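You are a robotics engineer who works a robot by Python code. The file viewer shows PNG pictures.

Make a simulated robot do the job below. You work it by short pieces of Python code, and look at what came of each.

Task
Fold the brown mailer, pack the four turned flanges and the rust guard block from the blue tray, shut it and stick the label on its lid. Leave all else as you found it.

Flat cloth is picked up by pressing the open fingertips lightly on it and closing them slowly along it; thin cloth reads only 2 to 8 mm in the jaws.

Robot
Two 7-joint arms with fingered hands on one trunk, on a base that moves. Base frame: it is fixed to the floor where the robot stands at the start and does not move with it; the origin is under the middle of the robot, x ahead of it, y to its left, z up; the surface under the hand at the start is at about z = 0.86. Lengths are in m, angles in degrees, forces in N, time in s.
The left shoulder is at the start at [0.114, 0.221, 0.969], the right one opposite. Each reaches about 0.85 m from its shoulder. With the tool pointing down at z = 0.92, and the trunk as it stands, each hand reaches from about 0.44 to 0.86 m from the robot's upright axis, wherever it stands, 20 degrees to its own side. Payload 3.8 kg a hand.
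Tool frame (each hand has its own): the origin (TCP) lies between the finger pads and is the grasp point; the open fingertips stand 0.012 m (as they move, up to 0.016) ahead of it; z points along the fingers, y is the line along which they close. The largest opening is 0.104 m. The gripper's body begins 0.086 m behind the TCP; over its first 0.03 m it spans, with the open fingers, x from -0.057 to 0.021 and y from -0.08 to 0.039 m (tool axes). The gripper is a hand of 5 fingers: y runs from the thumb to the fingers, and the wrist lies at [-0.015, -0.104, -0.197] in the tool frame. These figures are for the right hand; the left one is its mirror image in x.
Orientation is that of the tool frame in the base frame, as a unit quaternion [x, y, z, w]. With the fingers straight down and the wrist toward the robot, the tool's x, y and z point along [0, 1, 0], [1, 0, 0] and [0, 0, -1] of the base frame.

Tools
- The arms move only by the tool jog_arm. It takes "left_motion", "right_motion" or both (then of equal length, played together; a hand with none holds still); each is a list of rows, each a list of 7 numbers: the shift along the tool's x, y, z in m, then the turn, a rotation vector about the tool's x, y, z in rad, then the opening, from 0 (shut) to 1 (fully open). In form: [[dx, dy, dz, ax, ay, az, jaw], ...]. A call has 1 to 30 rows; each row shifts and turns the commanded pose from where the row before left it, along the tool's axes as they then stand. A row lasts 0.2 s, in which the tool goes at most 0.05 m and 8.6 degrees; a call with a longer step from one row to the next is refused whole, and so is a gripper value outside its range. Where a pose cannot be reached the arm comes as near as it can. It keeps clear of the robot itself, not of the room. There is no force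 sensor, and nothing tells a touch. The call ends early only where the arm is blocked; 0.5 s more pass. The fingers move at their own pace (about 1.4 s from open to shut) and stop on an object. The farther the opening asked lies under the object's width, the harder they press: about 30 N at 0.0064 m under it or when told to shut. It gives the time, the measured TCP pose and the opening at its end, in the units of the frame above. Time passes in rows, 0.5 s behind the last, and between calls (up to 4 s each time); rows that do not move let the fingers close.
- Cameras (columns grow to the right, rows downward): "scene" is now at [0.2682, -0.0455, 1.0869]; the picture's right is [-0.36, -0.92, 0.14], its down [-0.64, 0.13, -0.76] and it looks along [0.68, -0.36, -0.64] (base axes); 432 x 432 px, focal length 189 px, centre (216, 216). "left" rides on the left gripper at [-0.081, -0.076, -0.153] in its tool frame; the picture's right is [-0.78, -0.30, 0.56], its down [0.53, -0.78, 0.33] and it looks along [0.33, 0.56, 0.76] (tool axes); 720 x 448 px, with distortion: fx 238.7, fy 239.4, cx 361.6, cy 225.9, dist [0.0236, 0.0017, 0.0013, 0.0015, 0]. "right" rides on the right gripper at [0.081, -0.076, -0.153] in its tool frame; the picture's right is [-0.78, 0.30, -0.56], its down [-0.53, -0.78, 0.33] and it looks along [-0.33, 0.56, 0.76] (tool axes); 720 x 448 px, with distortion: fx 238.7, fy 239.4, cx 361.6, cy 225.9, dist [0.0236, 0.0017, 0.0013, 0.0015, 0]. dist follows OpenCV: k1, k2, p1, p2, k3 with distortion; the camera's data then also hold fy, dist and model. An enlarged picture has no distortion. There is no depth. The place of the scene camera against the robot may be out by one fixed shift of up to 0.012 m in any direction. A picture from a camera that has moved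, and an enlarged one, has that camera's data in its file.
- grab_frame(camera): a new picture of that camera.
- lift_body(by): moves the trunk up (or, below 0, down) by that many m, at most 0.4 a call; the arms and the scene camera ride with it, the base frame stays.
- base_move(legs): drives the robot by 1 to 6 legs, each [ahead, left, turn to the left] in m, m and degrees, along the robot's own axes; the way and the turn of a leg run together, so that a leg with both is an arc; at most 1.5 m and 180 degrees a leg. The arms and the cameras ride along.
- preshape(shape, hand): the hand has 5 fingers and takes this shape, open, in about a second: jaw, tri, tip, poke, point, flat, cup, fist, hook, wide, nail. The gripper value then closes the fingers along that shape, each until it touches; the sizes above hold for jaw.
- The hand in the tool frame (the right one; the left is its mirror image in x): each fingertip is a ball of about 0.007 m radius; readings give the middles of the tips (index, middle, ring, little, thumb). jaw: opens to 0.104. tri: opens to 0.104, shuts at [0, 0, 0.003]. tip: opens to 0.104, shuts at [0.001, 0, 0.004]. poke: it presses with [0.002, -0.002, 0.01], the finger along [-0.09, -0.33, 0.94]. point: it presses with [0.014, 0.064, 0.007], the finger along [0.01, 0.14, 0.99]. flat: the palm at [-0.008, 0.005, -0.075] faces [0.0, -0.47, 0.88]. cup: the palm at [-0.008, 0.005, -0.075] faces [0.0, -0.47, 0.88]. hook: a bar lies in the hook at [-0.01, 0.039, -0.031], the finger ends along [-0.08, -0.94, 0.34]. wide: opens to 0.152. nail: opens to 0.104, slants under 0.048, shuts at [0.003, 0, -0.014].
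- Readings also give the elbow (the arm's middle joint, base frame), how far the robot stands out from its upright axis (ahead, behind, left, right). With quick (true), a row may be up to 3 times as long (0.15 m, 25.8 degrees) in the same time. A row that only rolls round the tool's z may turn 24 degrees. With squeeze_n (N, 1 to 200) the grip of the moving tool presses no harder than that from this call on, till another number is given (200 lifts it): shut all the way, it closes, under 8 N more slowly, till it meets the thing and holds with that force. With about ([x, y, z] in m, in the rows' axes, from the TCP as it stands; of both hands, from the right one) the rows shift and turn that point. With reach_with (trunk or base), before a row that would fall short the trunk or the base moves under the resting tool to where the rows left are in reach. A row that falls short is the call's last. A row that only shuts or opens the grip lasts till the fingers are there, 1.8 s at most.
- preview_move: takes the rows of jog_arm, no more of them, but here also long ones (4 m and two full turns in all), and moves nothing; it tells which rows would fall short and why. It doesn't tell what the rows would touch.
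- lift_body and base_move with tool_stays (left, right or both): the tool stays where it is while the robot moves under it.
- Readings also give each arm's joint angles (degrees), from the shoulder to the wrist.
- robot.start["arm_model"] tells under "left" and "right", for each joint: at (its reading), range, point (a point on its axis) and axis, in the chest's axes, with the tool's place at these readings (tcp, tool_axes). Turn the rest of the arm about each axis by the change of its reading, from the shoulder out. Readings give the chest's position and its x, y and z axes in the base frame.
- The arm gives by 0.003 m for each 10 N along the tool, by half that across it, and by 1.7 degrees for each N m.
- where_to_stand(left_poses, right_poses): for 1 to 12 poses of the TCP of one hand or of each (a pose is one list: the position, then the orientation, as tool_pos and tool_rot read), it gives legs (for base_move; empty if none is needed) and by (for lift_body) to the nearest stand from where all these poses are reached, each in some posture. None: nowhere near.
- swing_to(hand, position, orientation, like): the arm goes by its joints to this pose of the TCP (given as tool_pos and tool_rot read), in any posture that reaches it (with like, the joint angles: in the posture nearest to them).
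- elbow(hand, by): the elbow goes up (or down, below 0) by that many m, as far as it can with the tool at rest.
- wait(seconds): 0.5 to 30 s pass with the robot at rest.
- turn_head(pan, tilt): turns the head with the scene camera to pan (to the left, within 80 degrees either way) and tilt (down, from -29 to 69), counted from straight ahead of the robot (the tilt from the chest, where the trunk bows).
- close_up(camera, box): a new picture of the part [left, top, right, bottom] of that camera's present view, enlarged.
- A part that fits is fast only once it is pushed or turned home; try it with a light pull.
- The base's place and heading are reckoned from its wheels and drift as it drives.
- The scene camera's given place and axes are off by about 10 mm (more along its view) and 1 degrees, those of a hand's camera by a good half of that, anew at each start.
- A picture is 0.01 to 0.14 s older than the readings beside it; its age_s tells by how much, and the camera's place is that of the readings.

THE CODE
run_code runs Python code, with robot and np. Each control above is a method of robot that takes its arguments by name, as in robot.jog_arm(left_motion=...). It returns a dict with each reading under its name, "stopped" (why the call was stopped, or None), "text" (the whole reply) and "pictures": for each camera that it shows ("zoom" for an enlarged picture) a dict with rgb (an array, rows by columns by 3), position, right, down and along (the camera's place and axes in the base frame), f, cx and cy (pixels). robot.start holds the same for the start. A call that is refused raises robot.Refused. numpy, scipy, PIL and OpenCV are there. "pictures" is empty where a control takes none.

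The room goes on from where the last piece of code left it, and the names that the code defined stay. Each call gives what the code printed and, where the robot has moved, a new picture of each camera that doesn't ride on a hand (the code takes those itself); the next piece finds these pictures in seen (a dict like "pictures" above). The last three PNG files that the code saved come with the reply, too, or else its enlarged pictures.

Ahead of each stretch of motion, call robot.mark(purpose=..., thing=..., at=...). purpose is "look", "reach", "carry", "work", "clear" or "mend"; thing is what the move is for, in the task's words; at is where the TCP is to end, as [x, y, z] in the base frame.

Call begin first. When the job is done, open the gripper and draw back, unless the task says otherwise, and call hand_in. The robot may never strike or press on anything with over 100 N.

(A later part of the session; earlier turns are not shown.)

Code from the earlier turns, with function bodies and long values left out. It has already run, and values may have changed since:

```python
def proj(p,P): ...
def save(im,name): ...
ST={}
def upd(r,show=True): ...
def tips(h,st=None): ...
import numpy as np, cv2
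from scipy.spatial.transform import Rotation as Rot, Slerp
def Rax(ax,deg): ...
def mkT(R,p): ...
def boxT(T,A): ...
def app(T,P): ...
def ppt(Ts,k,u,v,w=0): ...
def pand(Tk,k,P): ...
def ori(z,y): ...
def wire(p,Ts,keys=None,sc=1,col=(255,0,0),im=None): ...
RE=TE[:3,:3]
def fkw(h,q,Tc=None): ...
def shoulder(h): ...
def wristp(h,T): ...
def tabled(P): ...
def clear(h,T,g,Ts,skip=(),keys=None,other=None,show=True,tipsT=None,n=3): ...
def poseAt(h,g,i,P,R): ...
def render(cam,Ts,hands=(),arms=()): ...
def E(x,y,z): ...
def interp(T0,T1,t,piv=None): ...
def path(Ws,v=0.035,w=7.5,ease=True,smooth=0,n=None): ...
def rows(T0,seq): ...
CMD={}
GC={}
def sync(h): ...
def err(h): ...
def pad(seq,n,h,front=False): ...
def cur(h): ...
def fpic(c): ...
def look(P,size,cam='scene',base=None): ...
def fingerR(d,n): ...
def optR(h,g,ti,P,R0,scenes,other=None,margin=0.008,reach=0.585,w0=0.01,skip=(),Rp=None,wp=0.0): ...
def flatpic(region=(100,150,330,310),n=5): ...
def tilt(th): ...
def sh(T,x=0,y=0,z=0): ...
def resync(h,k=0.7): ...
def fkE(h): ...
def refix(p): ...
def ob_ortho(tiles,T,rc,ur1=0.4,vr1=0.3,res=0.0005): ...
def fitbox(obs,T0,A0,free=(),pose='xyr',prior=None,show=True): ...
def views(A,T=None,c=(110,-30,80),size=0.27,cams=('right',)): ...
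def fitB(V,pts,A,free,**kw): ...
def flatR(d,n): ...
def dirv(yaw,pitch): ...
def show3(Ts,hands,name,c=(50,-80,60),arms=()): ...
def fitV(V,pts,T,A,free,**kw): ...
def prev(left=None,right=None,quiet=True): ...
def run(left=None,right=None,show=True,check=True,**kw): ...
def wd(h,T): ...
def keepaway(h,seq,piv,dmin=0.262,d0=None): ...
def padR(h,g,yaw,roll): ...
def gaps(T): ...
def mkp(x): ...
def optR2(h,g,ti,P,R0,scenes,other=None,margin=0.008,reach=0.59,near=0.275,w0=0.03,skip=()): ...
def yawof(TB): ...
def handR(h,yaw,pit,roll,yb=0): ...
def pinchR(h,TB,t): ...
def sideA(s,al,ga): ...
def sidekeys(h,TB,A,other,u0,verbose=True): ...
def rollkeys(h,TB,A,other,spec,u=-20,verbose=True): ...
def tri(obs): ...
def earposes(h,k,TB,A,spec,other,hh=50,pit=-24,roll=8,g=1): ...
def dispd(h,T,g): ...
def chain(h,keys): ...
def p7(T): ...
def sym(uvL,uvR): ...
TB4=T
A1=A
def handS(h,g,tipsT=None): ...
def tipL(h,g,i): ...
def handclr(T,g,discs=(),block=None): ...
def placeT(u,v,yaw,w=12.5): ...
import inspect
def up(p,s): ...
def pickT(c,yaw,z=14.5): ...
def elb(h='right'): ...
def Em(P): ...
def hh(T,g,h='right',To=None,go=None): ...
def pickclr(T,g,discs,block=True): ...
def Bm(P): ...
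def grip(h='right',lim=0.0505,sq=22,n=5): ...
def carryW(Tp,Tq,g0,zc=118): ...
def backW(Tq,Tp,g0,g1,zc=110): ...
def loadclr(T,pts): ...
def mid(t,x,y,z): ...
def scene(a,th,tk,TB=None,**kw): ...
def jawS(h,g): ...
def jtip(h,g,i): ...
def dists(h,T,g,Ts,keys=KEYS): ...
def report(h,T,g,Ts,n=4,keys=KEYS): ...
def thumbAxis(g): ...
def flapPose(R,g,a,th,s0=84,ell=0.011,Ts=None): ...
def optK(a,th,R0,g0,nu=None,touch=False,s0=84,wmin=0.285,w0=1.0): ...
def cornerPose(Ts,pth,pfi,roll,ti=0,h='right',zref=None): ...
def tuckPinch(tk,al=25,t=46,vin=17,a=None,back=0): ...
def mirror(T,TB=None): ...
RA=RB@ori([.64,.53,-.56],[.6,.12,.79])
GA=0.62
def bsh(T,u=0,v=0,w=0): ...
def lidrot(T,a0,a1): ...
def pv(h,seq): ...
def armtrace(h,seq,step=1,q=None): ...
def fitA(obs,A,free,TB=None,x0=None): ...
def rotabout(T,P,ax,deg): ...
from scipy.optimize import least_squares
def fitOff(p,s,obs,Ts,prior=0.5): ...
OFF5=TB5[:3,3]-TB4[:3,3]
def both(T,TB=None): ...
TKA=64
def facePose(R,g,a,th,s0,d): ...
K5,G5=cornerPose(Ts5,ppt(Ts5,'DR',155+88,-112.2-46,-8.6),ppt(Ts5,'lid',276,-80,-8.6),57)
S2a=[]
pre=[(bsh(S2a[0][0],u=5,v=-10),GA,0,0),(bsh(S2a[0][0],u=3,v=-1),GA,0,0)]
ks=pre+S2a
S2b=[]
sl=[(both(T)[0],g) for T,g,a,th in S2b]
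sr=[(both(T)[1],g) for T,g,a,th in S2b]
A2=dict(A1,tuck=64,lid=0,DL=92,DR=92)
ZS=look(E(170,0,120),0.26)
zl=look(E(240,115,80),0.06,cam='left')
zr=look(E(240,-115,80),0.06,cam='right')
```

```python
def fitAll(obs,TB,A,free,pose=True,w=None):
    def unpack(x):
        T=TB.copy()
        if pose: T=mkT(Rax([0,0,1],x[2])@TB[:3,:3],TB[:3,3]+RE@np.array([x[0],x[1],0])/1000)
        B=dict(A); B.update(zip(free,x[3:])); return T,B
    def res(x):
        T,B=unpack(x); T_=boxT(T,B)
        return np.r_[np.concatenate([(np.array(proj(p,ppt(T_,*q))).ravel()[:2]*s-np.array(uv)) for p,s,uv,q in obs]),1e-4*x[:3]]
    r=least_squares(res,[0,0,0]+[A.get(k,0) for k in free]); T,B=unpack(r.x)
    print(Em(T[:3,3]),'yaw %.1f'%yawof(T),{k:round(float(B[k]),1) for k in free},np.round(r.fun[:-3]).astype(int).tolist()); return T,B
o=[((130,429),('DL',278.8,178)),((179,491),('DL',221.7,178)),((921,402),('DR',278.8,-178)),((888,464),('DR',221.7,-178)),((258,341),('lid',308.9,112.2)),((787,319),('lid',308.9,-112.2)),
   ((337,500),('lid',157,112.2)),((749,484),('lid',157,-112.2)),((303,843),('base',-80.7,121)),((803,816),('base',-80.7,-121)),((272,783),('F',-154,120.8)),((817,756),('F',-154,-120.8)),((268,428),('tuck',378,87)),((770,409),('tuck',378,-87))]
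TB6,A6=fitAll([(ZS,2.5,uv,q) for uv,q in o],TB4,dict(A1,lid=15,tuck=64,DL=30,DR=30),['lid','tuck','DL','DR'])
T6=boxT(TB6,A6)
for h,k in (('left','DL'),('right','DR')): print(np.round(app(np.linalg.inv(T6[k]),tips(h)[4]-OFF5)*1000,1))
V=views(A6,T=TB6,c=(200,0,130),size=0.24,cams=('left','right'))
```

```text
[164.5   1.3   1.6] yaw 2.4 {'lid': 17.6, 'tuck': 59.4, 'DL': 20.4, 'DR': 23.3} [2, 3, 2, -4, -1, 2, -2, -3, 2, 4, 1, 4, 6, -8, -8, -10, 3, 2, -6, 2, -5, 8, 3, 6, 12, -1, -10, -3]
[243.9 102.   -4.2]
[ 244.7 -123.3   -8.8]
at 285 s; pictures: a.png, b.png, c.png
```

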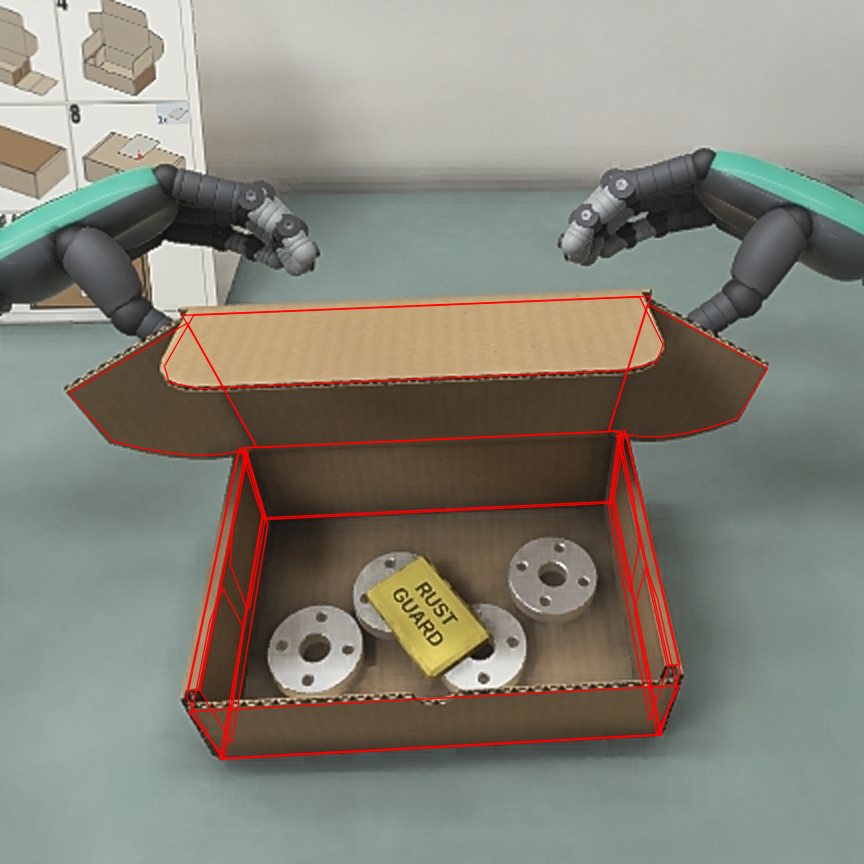

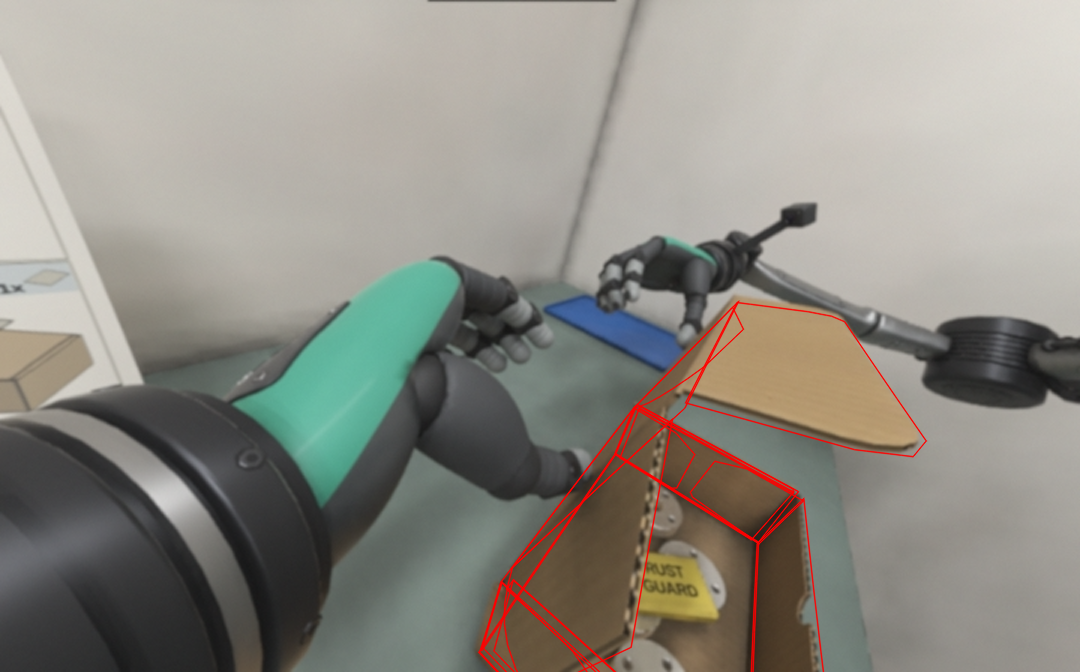

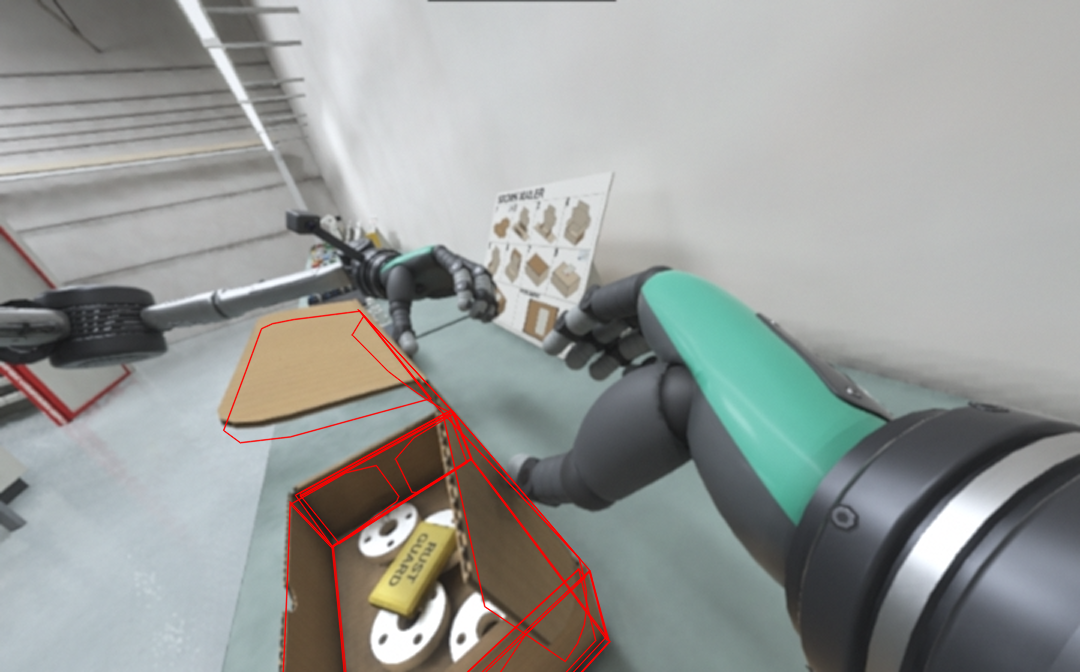

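```python
TBold=TB4.copy(); TB4=TB6.copy(); RB=TB4[:3,:3]; TKA=62
def RAof(nu,pit,roll):
    z=np.array([np.cos(np.radians(nu))*np.cos(np.radians(pit)),np.sin(np.radians(nu))*np.cos(np.radians(pit)),-np.sin(np.radians(pit))])
    return RB@Rax(z,roll)@ori(z,[0,0,1])
def thPose(R,g,a,th,s0=88,ell=0.011):
    """thumb across the flap edge (or tip on its face), touching"""
    Ts=scene(a,th,TKA); S,N=jawS('right',g); m=np.isin(N,['thT','th2','th1']); ax=R@thumbAxis(g)
    sv=Ts['DR'][:3,0]; ah=ax-sv*(ax@sv); ah/=np.linalg.norm(ah); n=np.cross(sv,ah); n*=np.sign(-n@RB[:,1])
    P0=ppt(Ts,'DR',155+s0,-178)+ell*ah; lo,hi=0.002,0.03
    for _ in range(14):
        h=(lo+hi)/2; T=mkT(R,P0+h*n-R@jtip('right',g,4))
        if (pand(Ts['DR'],'DR',app(T,S[m,:3]))-S[m,3]).min()<0: lo=h
        else: hi=h
    return T
for nu,pit,roll in ((18,42,0),(18,42,15),(18,42,-15),(18,50,0),(18,35,0),(22,45,0),(14,45,0)):
    R=RAof(nu,pit,roll); print(nu,pit,roll,np.round(RB.T@R[:,1],2))
    for th in (20,55,80,92):
        T=thPose(R,0.7,-2,th); print('   ',th,Bm(app(T,jtip('right',0.7,4))),Bm(app(T,jtip('right',0.7,0))),report('right',T,0.7,scene(-2,th,TKA),5),round(wd('left',mirror(T)),3))
```

```text
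18 42 0 [0.64 0.21 0.74]
    20 [  76.2 -180.8  161.9] [ 130.3 -157.   225.7] DR/th2:0 DR/th1:2 DR/thT:6 DR/th0:16 DR/idx1:40 tab 157 wd 0.307 0.288
    55 [  45.3 -156.8  163.6] [  99.3 -133.   227.4] DR/th2:0 DR/th1:2 DR/thT:5 lid/idxT:15 lid/idx2:15 tab 158 wd 0.276 0.257
    80 [  34.7 -130.6  164.2] [  88.8 -106.7  228. ] tuck/idxT:-8 tuck/idx2:-7 lid/idxT:-6 tuck/idx1:-3 DR/th2:-0 tab 159 wd 0.267 0.247
    92 [  34.2 -118.2  164.2] [ 88.3 -94.3 228. ] tuck/idx2:-8 tuck/idxT:-7 tuck/idx0:-7 tuck/idx1:-7 lid/idxT:-5 tab 159 wd 0.268 0.248
18 42 15 [ 0.69 -0.05  0.72]
    20 [  76.3 -180.9  161.9] [ 136.5 -178.8  224.7] DR/th2:0 DR/th1:2 DR/thT:6 DR/th0:16 DR/idx1:52 tab 157 wd 0.301 0.282
    55 [  45.3 -156.8  163.6] [ 105.5 -154.8  226.4] DR/th2:-0 DR/th1:2 DR/thT:5 DR/th0:15 DR/idx2:36 tab 158 wd 0.271 0.252
    80 [  34.8 -130.6  164.2] [  95.  -128.5  226.9] DR/th2:0 DR/thT:1 DR/th1:2 lid/idxT:9 lid/idx2:10 tab 159 wd 0.264 0.244
    92 [  34.3 -118.2  164.2] [  94.5 -116.1  227. ] lid/idxT:-2 lid/idx2:-1 DR/thT:0 DR/th2:1 DR/idxT:1 tab 159 wd 0.265 0.245
18 42 -15 [0.53 0.45 0.72]
    20 [  76.2 -180.7  161.9] [ 120.5 -136.6  222.4] DR/th2:-0 DR/th1:2 DR/thT:6 DR/th0:16 DR/idx1:23 tab 157 wd 0.315 0.296
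    55 [  45.2 -156.7  163.6] [  89.5 -112.6  224.1] lid/idxT:-7 DR/idxT:-4 tuck/idxT:-1 lid/idx2:-1 tuck/idx2:-0 tab 158 wd 0.283 0.264
    80 [  34.7 -130.5  164.2] [ 79.  -86.4 224.6] tuck/midT:-7 tuck/idx0:-6 tuck/idx1:-6 lid/midT:-5 tuck/mid2:-5 tab 159 wd 0.272 0.253
    92 [  34.2 -118.2  164.2] [ 78.5 -74.1 224.7] tuck/midT:-7 tuck/idx0:-6 tuck/idx1:-5 tuck/mid2:-5 lid/midT:-4 tab 159 wd 0.273 0.253
18 50 0 [0.73 0.24 0.64]
    20 [  76.2 -181.7  161.9] [ 138.1 -155.3  216.9] DR/th2:-0 DR/th1:1 DR/thT:6 DR/th0:12 DR/idx1:42 tab 157 wd 0.312 0.292
    55 [  45.2 -157.6  163.6] [ 107.2 -131.2  218.6] DR/th2:-0 DR/th1:1 DR/thT:5 DR/th0:12 lid/idx2:14 tab 158 wd 0.280 0.26
    80 [  34.7 -131.3  164.2] [  96.6 -104.9  219.2] lid/idx2:-8 tuck/idx2:-8 tuck/idx1:-6 lid/idxT:-1 DR/idx2:-1 tab 159 wd 0.271 0.251
    92 [  34.  -118.2  164.2] [ 95.9 -91.7 219.2] tuck/idx2:-9 lid/idx2:-8 tuck/idx1:-7 tuck/idx0:-4 lid/idxT:-2 tab 159 wd 0.272 0.251
18 35 0 [0.55 0.18 0.82]
    20 [  76.2 -180.3  161.9] [ 122.5 -158.9  232.4] DR/th2:0 DR/th1:4 DR/thT:6 DR/th0:20 DR/idx1:39 tab 157 wd 0.308 0.29
    55 [  45.2 -156.   163.6] [  91.5 -134.7  234.1] DR/th2:0 DR/th1:3 DR/thT:4 lid/idxT:16 DR/idxT:18 tab 158 wd 0.278 0.26
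    80 [  34.8 -130.1  164.2] [  81.  -108.8  234.7] tuck/idxT:-5 tuck/idx2:-4 tuck/idx1:-1 DR/th2:-0 DR/thT:1 tab 159 wd 0.269 0.25
    92 [  34.3 -118.2  164.2] [ 80.6 -96.8 234.7] tuck/idx1:-9 tuck/idx2:-7 tuck/idxT:-6 tuck/idx0:-3 tuck/midT:-1 tab 159 wd 0.270 0.251
22 45 0 [0.66 0.26 0.71]
    20 [  76.7 -180.4  161.9] [ 132.  -151.6  222.5] DR/th2:0 DR/th1:2 DR/thT:6 DR/th0:14 DR/idx1:38 tab 157 wd 0.315 0.296
    55 [  45.8 -156.3  163.6] [ 101.  -127.5  224.2] DR/th2:-0 DR/th1:2 DR/thT:5 lid/idx2:10 lid/idxT:11 tab 158 wd 0.283 0.264
    80 [  35.2 -130.   164.2] [  90.5 -101.2  224.8] tuck/idx2:-8 lid/idxT:-8 tuck/idx1:-7 tuck/idxT:-5 lid/idx2:-2 tab 159 wd 0.273 0.253
    92 [  34.9 -118.2  164.2] [ 90.2 -89.4 224.8] tuck/idx2:-8 lid/idxT:-8 tuck/idx1:-7 tuck/idx0:-6 tuck/idxT:-5 tab 159 wd 0.273 0.253
14 45 0 [0.69 0.17 0.71]
    20 [  75.7 -181.9  162. ] [ 134.5 -161.1  222.6] DR/th2:-0 DR/th1:2 DR/thT:6 DR/th0:14 DR/idx1:42 tab 157 wd 0.302 0.283
    55 [  44.7 -157.9  163.7] [ 103.5 -137.1  224.3] DR/th2:0 DR/th1:2 DR/thT:5 DR/th0:14 lid/idx2:19 tab 158 wd 0.272 0.253
    80 [  34.2 -131.7  164.2] [  92.9 -110.8  224.9] lid/idxT:-5 lid/idx2:-4 tuck/idx2:-3 tuck/idxT:-3 DR/idxT:-2 tab 159 wd 0.264 0.244
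    92 [  33.4 -118.1  164.3] [ 92.1 -97.3 224.9] tuck/idx2:-8 tuck/idx1:-7 lid/idxT:-6 tuck/idx0:-6 tuck/idxT:-5 tab 159 wd 0.266 0.245
at 285 s; pictures: none, as the robot has not moved
```

```python
best=[]
for pit in (42,48,54):
  for roll in (15,22,30):
    R=RAof(18,pit,roll); T=thPose(R,0.78,-2,93); print(pit,roll,Bm(app(T,jtip('right',0.78,0))),report('right',T,0.78,scene(-2,93,TKA),7))
RA2=RAof(18,48,22); GA2=0.78
Ts5=scene(0,93,TKA); out=[]
for u in (270,280,290,297):
  for v in (-60,-75,-90,-100):
    for roll in (0,15,30,45,60,75):
        T,g=cornerPose(Ts5,ppt(Ts5,'DR',155+90,-112.2-46,-8.6),ppt(Ts5,'lid',u,v,-8.6),roll)
        d,N,P,S=dists('right',T,g,Ts5,['lid','DR','tuck']); m=~np.isin(N,['idxT','midT','ringT','thT','th2','idx2','mid2'])
        cl=min(min(d[k][m].min() for k in d)*1000, min(d[k][~m].min() for k in d)*1000+7)
        out.append((np.degrees(Rot.from_matrix(RA2.T@T[:3,:3]).magnitude()),cl,u,v,roll,g,np.round(RB.T@T[:3,2],2)))
for o in sorted([o for o in out if o[1]>3],key=lambda o:o[0])[:10]: print(np.round(o[:6],2),o[6])
```

```text
42 15 [ 100.5 -115.6  232.8] DR/thT:0 DR/th2:1 DR/th1:2 lid/idx2:4 lid/idxT:4 tuck/idx2:6 tuck/idxT:7 tab 159 wd 0.267
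42 22 [ 102.3 -126.9  230.6] DR/thT:-0 DR/th2:1 DR/th1:3 lid/idx2:10 lid/idxT:11 DR/idxT:14 DR/idx2:14 tab 159 wd 0.267
42 30 [ 103.1 -139.6  226.8] DR/thT:0 DR/th2:1 DR/th1:3 DR/th0:15 lid/idx2:21 lid/idxT:22 DR/idx2:23 tab 159 wd 0.267
48 15 [ 106.8 -113.5  225.9] DR/thT:-0 DR/th2:0 DR/th1:1 lid/idx2:2 tuck/idx2:5 tuck/idx1:6 lid/idx1:6 tab 159 wd 0.270
48 22 [ 108.4 -124.9  223.9] DR/thT:0 DR/th2:1 DR/th1:1 lid/idx2:9 lid/idx1:12 DR/th0:12 DR/idx2:12 tab 159 wd 0.270
48 30 [ 108.9 -137.7  220.5] DR/thT:0 DR/th2:1 DR/th1:2 DR/th0:13 lid/idx2:20 lid/idx1:21 DR/idx2:22 tab 159 wd 0.270
54 15 [ 112.3 -111.7  218.2] DR/th1:-0 DR/thT:0 DR/th2:0 lid/idx1:1 lid/idx2:2 tuck/idx1:4 tuck/idx2:4 tab 159 wd 0.277
54 22 [ 113.8 -123.   216.5] DR/thT:-0 DR/th1:0 DR/th2:0 lid/idx1:8 lid/idx2:9 DR/th0:10 DR/idx2:11 tab 159 wd 0.277
54 30 [ 114.  -136.   213.5] DR/thT:-0 DR/th2:0 DR/th1:1 DR/th0:10 lid/idx1:19 lid/idx2:20 DR/idx2:20 tab 159 wd 0.277
[  61.      3.78  280.   -100.     60.      0.5 ] [-0.01  0.91 -0.42]
[  61.56    5.11  270.   -100.     60.      0.46] [-0.07  0.89 -0.46]
[ 65.52   4.22 270.   -75.    45.     0.57] [-0.24  0.71 -0.66]
[ 68.36   5.13 270.   -90.    60.     0.49] [-0.22  0.86 -0.46]
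[ 72.97   3.99 280.   -60.    45.     0.69] [-0.31  0.7  -0.65]
[ 73.46   5.72 270.   -60.    45.     0.66] [-0.36  0.64 -0.67]
[  75.28    7.    280.   -100.     75.      0.5 ] [-0.16  0.96 -0.22]
[  75.45    7.    270.   -100.     75.      0.46] [-0.19  0.95 -0.23]
[  75.73    6.66  290.   -100.     75.      0.56] [-0.13  0.97 -0.2 ]
[  76.27    6.18  297.   -100.     75.      0.6 ] [-0.12  0.98 -0.19]
at 285 s; pictures: none, as the robot has not moved
```

```python
RA2=RAof(18,43,20); GA2=0.78
robot.mark(purpose='mend',thing='room for the wrists at the dust flaps',at=[float(x) for x in CMD['right'][:3,3]])
r=upd(robot.base_move(legs=[[-0.07,0,0]],tool_stays='both'),show=False); print(ST['robot x, y, heading'],err('left'),err('right')); sync('left'); sync('right')
print(Em(shoulder('left')),Em(shoulder('right')),elb('left'),elb('right'))
SB=bsh(thPose(RA2,GA2,0,20),u=4,v=-16); SBl,SBr=both(SB)
def atTip(h,R,g,P,i=4): return mkT(R,P-R@jtip(h,g,i))
def Bp(u,v,w): return app(TB4,np.array([u,v,w])/1000)
seqs={}
for h,sg,Tg in (('left',1,SBl),('right',-1,SBr)):
    T0=CMD[h]; Rk=lambda t: interp(T0,Tg,t)[:3,:3]
    W=[(T0,GC[h]),(atTip(h,Rk(0.15),0.62,Bp(100,sg*135,166)),0.62),(atTip(h,Rk(0.6),0.72,Bp(104,sg*192,166)),0.72),(Tg,GA2)]
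    seqs[h]=path(W,v=0.03,smooth=1,n=12)
    print(h,[report(h,T,g,scene(0,21,TKA),1)[:14] for T,g in seqs[h]][2:])
assert prev(**seqs)
```

```text
[0.1105, -0.0321, -15.9] left off(E mm) [-0.2 -1.5 -1.7] rot(E deg) [0.3 0.4 0. ] right off(E mm) [-0.7 -0.5  0.1] rot(E deg) [-0.   0.   0.4]
[-279.   203.1  360.5] [-280.9 -238.9  360.4] [-95. 390. 234.] [ -80. -382.  207.]
left ['DL/thT:16 tab ', 'DL/thT:23 tab ', 'DL/th1:26 tab ', 'DL/th1:29 tab ', 'DL/th1:32 tab ', 'DL/th1:30 tab ', 'DL/th1:25 tab ', 'DL/th1:22 tab ', 'DL/th1:20 tab ', 'DL/th1:19 tab ']
right ['DR/thT:17 tab ', 'DR/thT:23 tab ', 'DR/th1:25 tab ', 'DR/th1:29 tab ', 'DR/th1:31 tab ', 'DR/th1:28 tab ', 'DR/th1:23 tab ', 'DR/th1:18 tab ', 'DR/th1:15 tab ', 'DR/th1:13 tab ']
every row is in reach
at 287 s; pictures: scene
```

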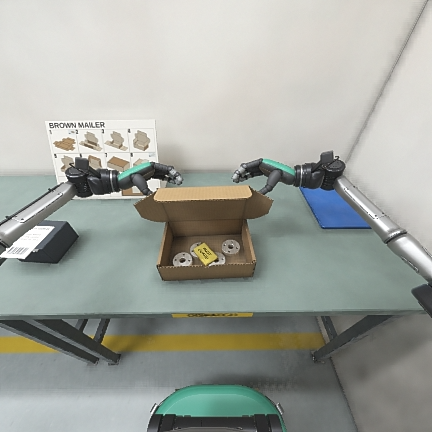

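```python
robot.mark(purpose='mend',thing='thumbs back to the dust flap edges',at=[float(x) for x in SBr[:3,3]])
r=run(check=False,**seqs); print(elb('left'),elb('right'))
A2=dict(A1,tuck=62,lid=1,DL=21,DR=23); Ts=boxT(TB4,A2)
ZL=look(ppt(Ts,'lid',235,140),0.11,cam='left'); ZR=look(ppt(Ts,'lid',235,-140),0.11,cam='right'); ZS=look(ppt(Ts,'lid',170,0,40),0.22)
save(wire(ZS,Ts,sc=2.5),'a.png'); save(wire(ZL,Ts,sc=1.5),'b.png'); save(wire(ZR,Ts,sc=1.5),'c.png')
```

```text
left off(E mm) [-1.  -0.4  0.1] rot(E deg) [-0.2  0.   0.1] grip 0.0811 [24.7, 61.9, -30.9, 122.4, -6.1, -42.6, 84.6]
right off(E mm) [-0.3  2.3 -0. ] rot(E deg) [-0.2 -0.1  0.3] grip 0.0797 [23.9, 42.5, -24.7, 118.0, 1.5, -41.4, 59.7]
[-202.  453.  227.] [-181. -426.  160.]
at 291 s; pictures: scene, a.png, b.png, c.png
```

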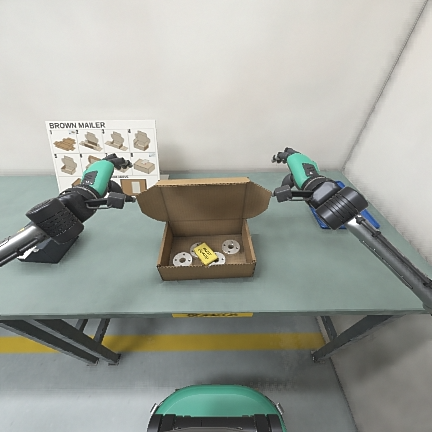

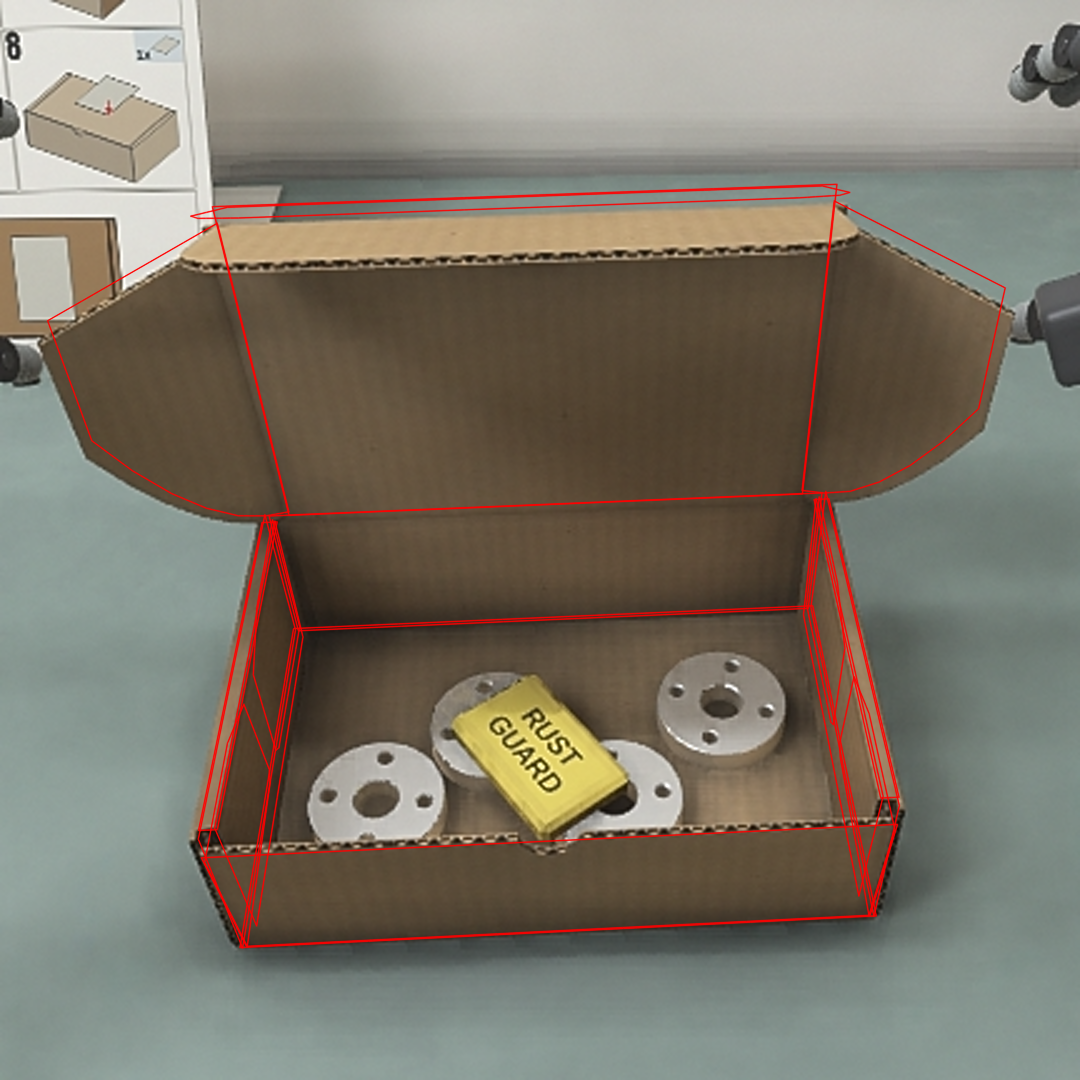

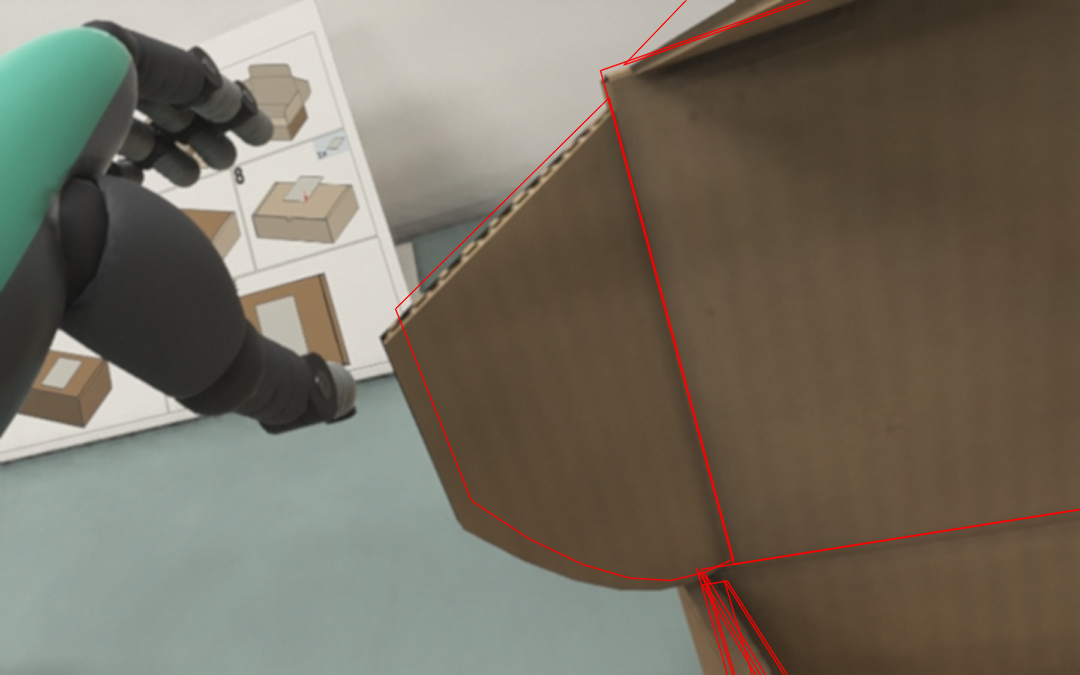

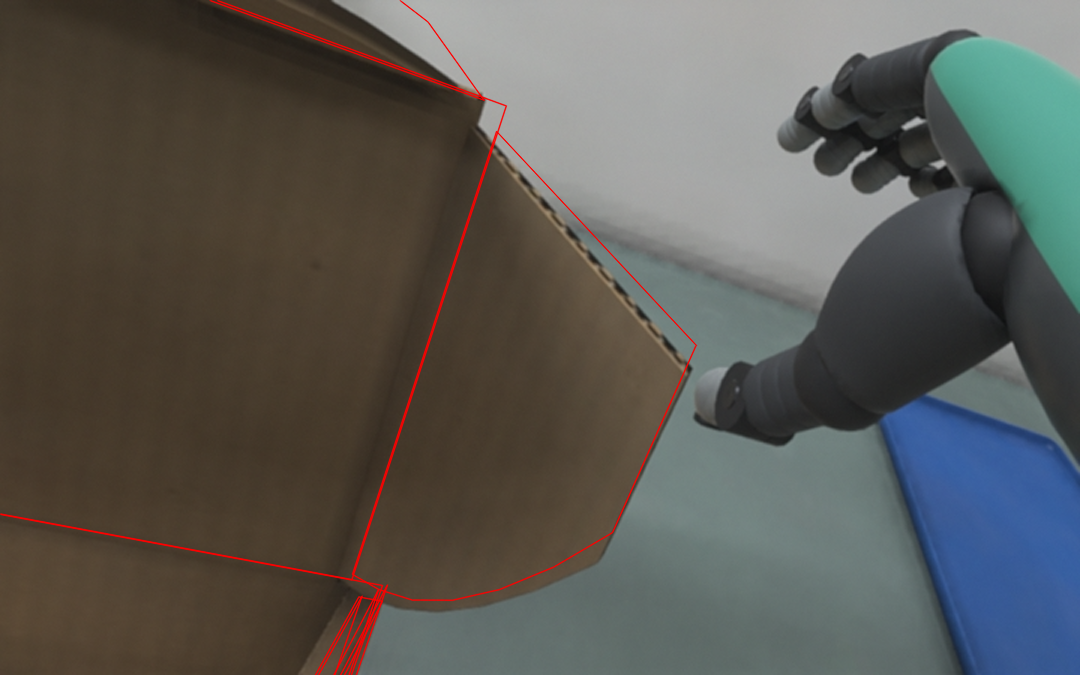

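```python
oS=[((42,343),('DL',278.8,178)),((87,458),('DL',221.7,178)),((1012,315),('DR',278.8,-178)),((985,430),('DR',221.7,-178)),((205,230),('lid',308.9,112.2)),((846,207),('lid',308.9,-112.2)),
    ((285,516),('lid',157,112.2)),((804,495),('lid',157,-112.2)),((243,944),('base',-80.7,121)),((876,914),('base',-80.7,-121)),((203,853),('F',-154,120.8)),((897,820),('F',-154,-120.8))]
oLc=[((384,342),('DL',278.8,178)),((463,528),('DL',221.7,178)),((604,81),('lid',308.9,112.2)),((728,568),('DL',157,112.2))]
oRc=[((687,373),('DR',278.8,-178)),((599,562),('DR',221.7,-178)),((485,100),('lid',308.9,-112.2)),((343,580),('DR',157,-112.2))]
TB7,A7=fitAll([(ZS,2.5,uv,q) for uv,q in oS]+[(ZL,1.5,uv,q) for uv,q in oLc]+[(ZR,1.5,uv,q) for uv,q in oRc],TB4,dict(A2,lid=6),['lid','DL','DR','F'])
T7=boxT(TB7,A7)
oL_=fitOff(ZL,1.5,oLc,T7); oR_=fitOff(ZR,1.5,oRc,T7)
print(Bm(tips('left')[4]),Bm(tips('right')[4]),Bm(ppt(T7,'DL',243,178)),Bm(ppt(T7,'DR',243,-178)))
```

```text
[162.6   2.3   1.6] yaw 2.6 {'lid': 4.5, 'DL': 19.9, 'DR': 24.2, 'F': 87.6} [-6, -5, -3, -6, -7, -8, -9, -8, -3, -6, -9, -7, -2, -1, -5, -3, -2, 8, -7, 4, -5, 1, -4, -1, 9, -3, 7, -3, 13, 1, 5, -1, -3, 5, -1, -1, -2, 15, 1, -2]
[-0.8  2.   0.9] [-1. -1. -1. -1.  4.  1. -2.  1.]
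[-2.8  0.1  3.6] [ 2. -0.  2. -1. -2.  2. -2. -1.]
[ 77.8 198.5 164.3] [  79.  -192.3  164.3] [ 51.3 175.  160. ] [  48.  -170.6  159.7]
at 291 s; pictures: none, as the robot has not moved
```

```python
TB4=TB7.copy(); RB=TB4[:3,:3]; A1['F']=87.0; OFF5=RB@np.array([-1.8,1.0,2.2])/1000
RA2=RAof(13,43,20)
KS=[(4.5,22,0),(4,29,1),(2,36,2),(-1,43,2.5),(-3,51,3),(-3,59,3),(-3,66,3),(-3,74,3),(-2,82,3),(-1,88,3),(0,93,3)]
S2=[(bsh(thPose(RA2,GA2,a,th),v=lag),GA2,a,th) for a,th,lag in KS]
for T,g,a,th in S2[::2]: print(th,Bm(app(T,jtip('right',g,4))),report('right',bsh(T,v=-3),g,scene(a,th,TKA),4),round(wd('left',mirror(T)),3))
def lr(ks): return dict(left=[(both(k[0])[0],k[1]) for k in ks],right=[(both(k[0])[1],k[1]) for k in ks])
ks=[(interp(SB,bsh(S2[0][0],v=-6),0.6),GA2),(bsh(S2[0][0],v=-4),GA2)]+S2
assert prev(**lr(ks))
robot.mark(purpose='work',thing='fold both dust flaps',at=[float(x) for x in both(S2[-1][0])[1][:3,3]])
r=run(check=False,**lr(ks[:9])); print(ST['left_fingertips'][4],ST['right_fingertips'][4])
A2=dict(A1,tuck=62,lid=-3,DL=66,DR=66)
V=views(A2,T=TB4,c=(215,0,150),size=0.22,cams=('left','right'))
```

```text
22 [  64.1 -181.1  160.6] DR/th2:3 DR/th1:3 DR/thT:8 DR/th0:13 tab 155 wd 0.353 0.332
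36 [  53.9 -171.4  161.1] DR/th2:1 DR/th1:2 DR/thT:7 DR/th0:13 tab 156 wd 0.344 0.323
51 [  49.2 -158.5  164.1] DR/th2:0 DR/th1:2 DR/thT:6 DR/th0:14 tab 159 wd 0.339 0.318
66 [  40.5 -143.8  164.7] DR/th2:0 DR/th1:1 DR/thT:4 DR/th0:14 tab 159 wd 0.332 0.311
82 [  34.1 -126.3  164.2] DR/th2:-0 DR/th1:1 DR/thT:2 DR/th0:14 tab 159 wd 0.328 0.308
93 [  30.7 -114.2  162.5] DR/thT:0 DR/th2:0 DR/th1:1 lid/idx2:12 tab 157 wd 0.328 0.308
every row is in reach
left off(E mm) [-1.3  2.1 -0.8] rot(E deg) [ 0.4  0.2 -0.1] grip 0.0821 [24.1, 53.8, -35.2, 132.1, -14.5, -60.7, 82.5]
right off(E mm) [-0.7 -0.  -0.2] rot(E deg) [-0.2 -0.1  0.5] grip 0.0808 [19.7, 34.2, -28.3, 127.6, -13.1, -55.1, 62.3]
[-0.0009, -0.0493, 0.0032] [0.0007, -0.0484, 0.002]
at 293 s; pictures: scene, a.png, b.png, c.png
```

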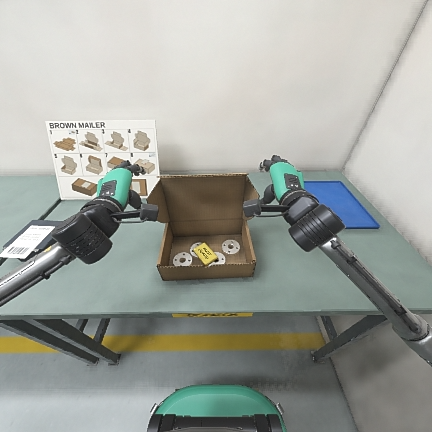

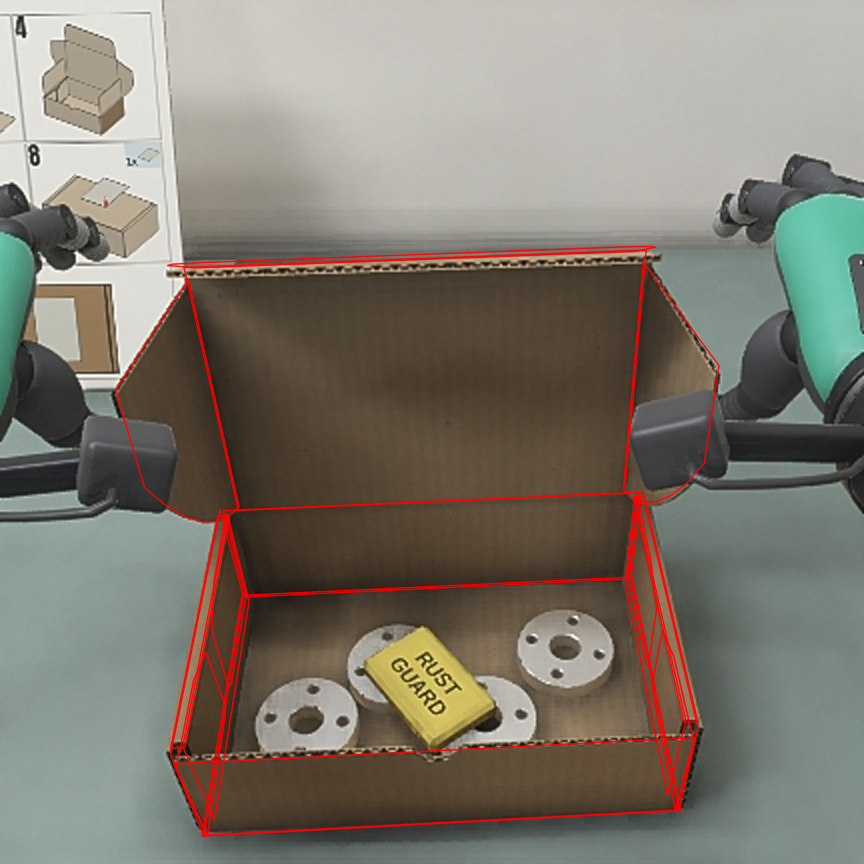

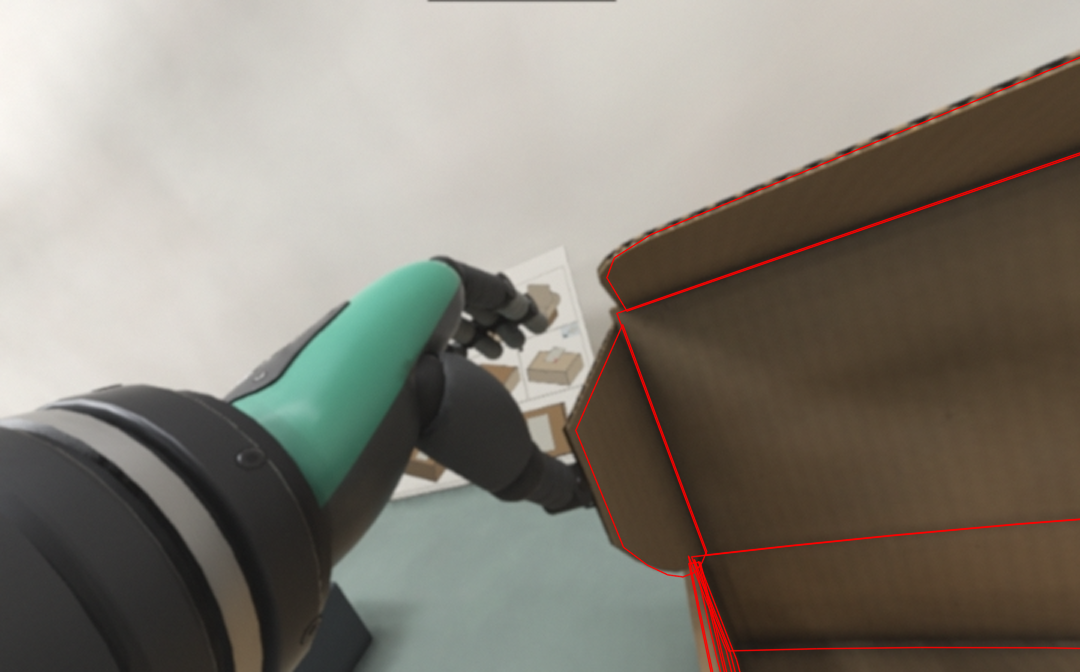

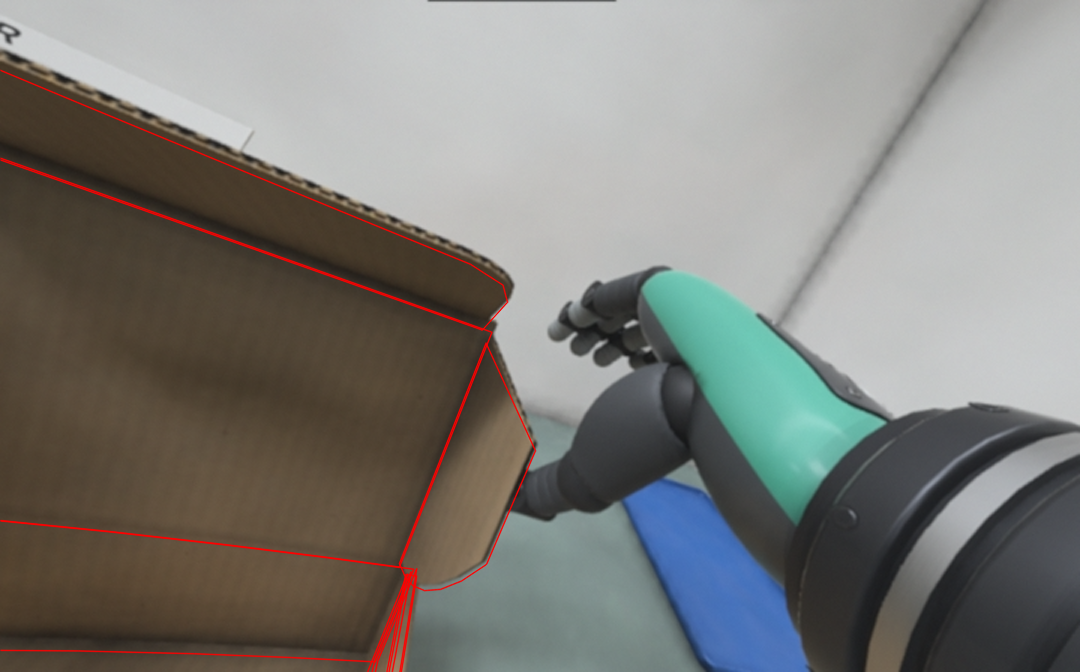

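```python
r=run(**lr(ks[9:])); print(ST['left_fingertips'][4],ST['right_fingertips'][4])
A2=dict(A1,tuck=62,lid=0,DL=93,DR=93)
V=views(A2,T=TB4,c=(215,0,150),size=0.22,cams=('left','right'))
```

```text
every row is in reach
left off(E mm) [-0.8  0.5  0.9] rot(E deg) [ 0.2  0.  -0.1] grip 0.0823 [25.5, 47.9, -38.8, 132.8, -18.1, -65.3, 80.0]
right off(E mm) [-0.9 -0.2  1.1] rot(E deg) [-0.2 -0.2  0.4] grip 0.0808 [20.3, 30.2, -32.5, 128.2, -18.2, -58.4, 62.6]
[0.0003, -0.0475, 0.0023] [-0.0008, -0.0484, 0.003]
at 294 s; pictures: scene, a.png, b.png, c.png
```

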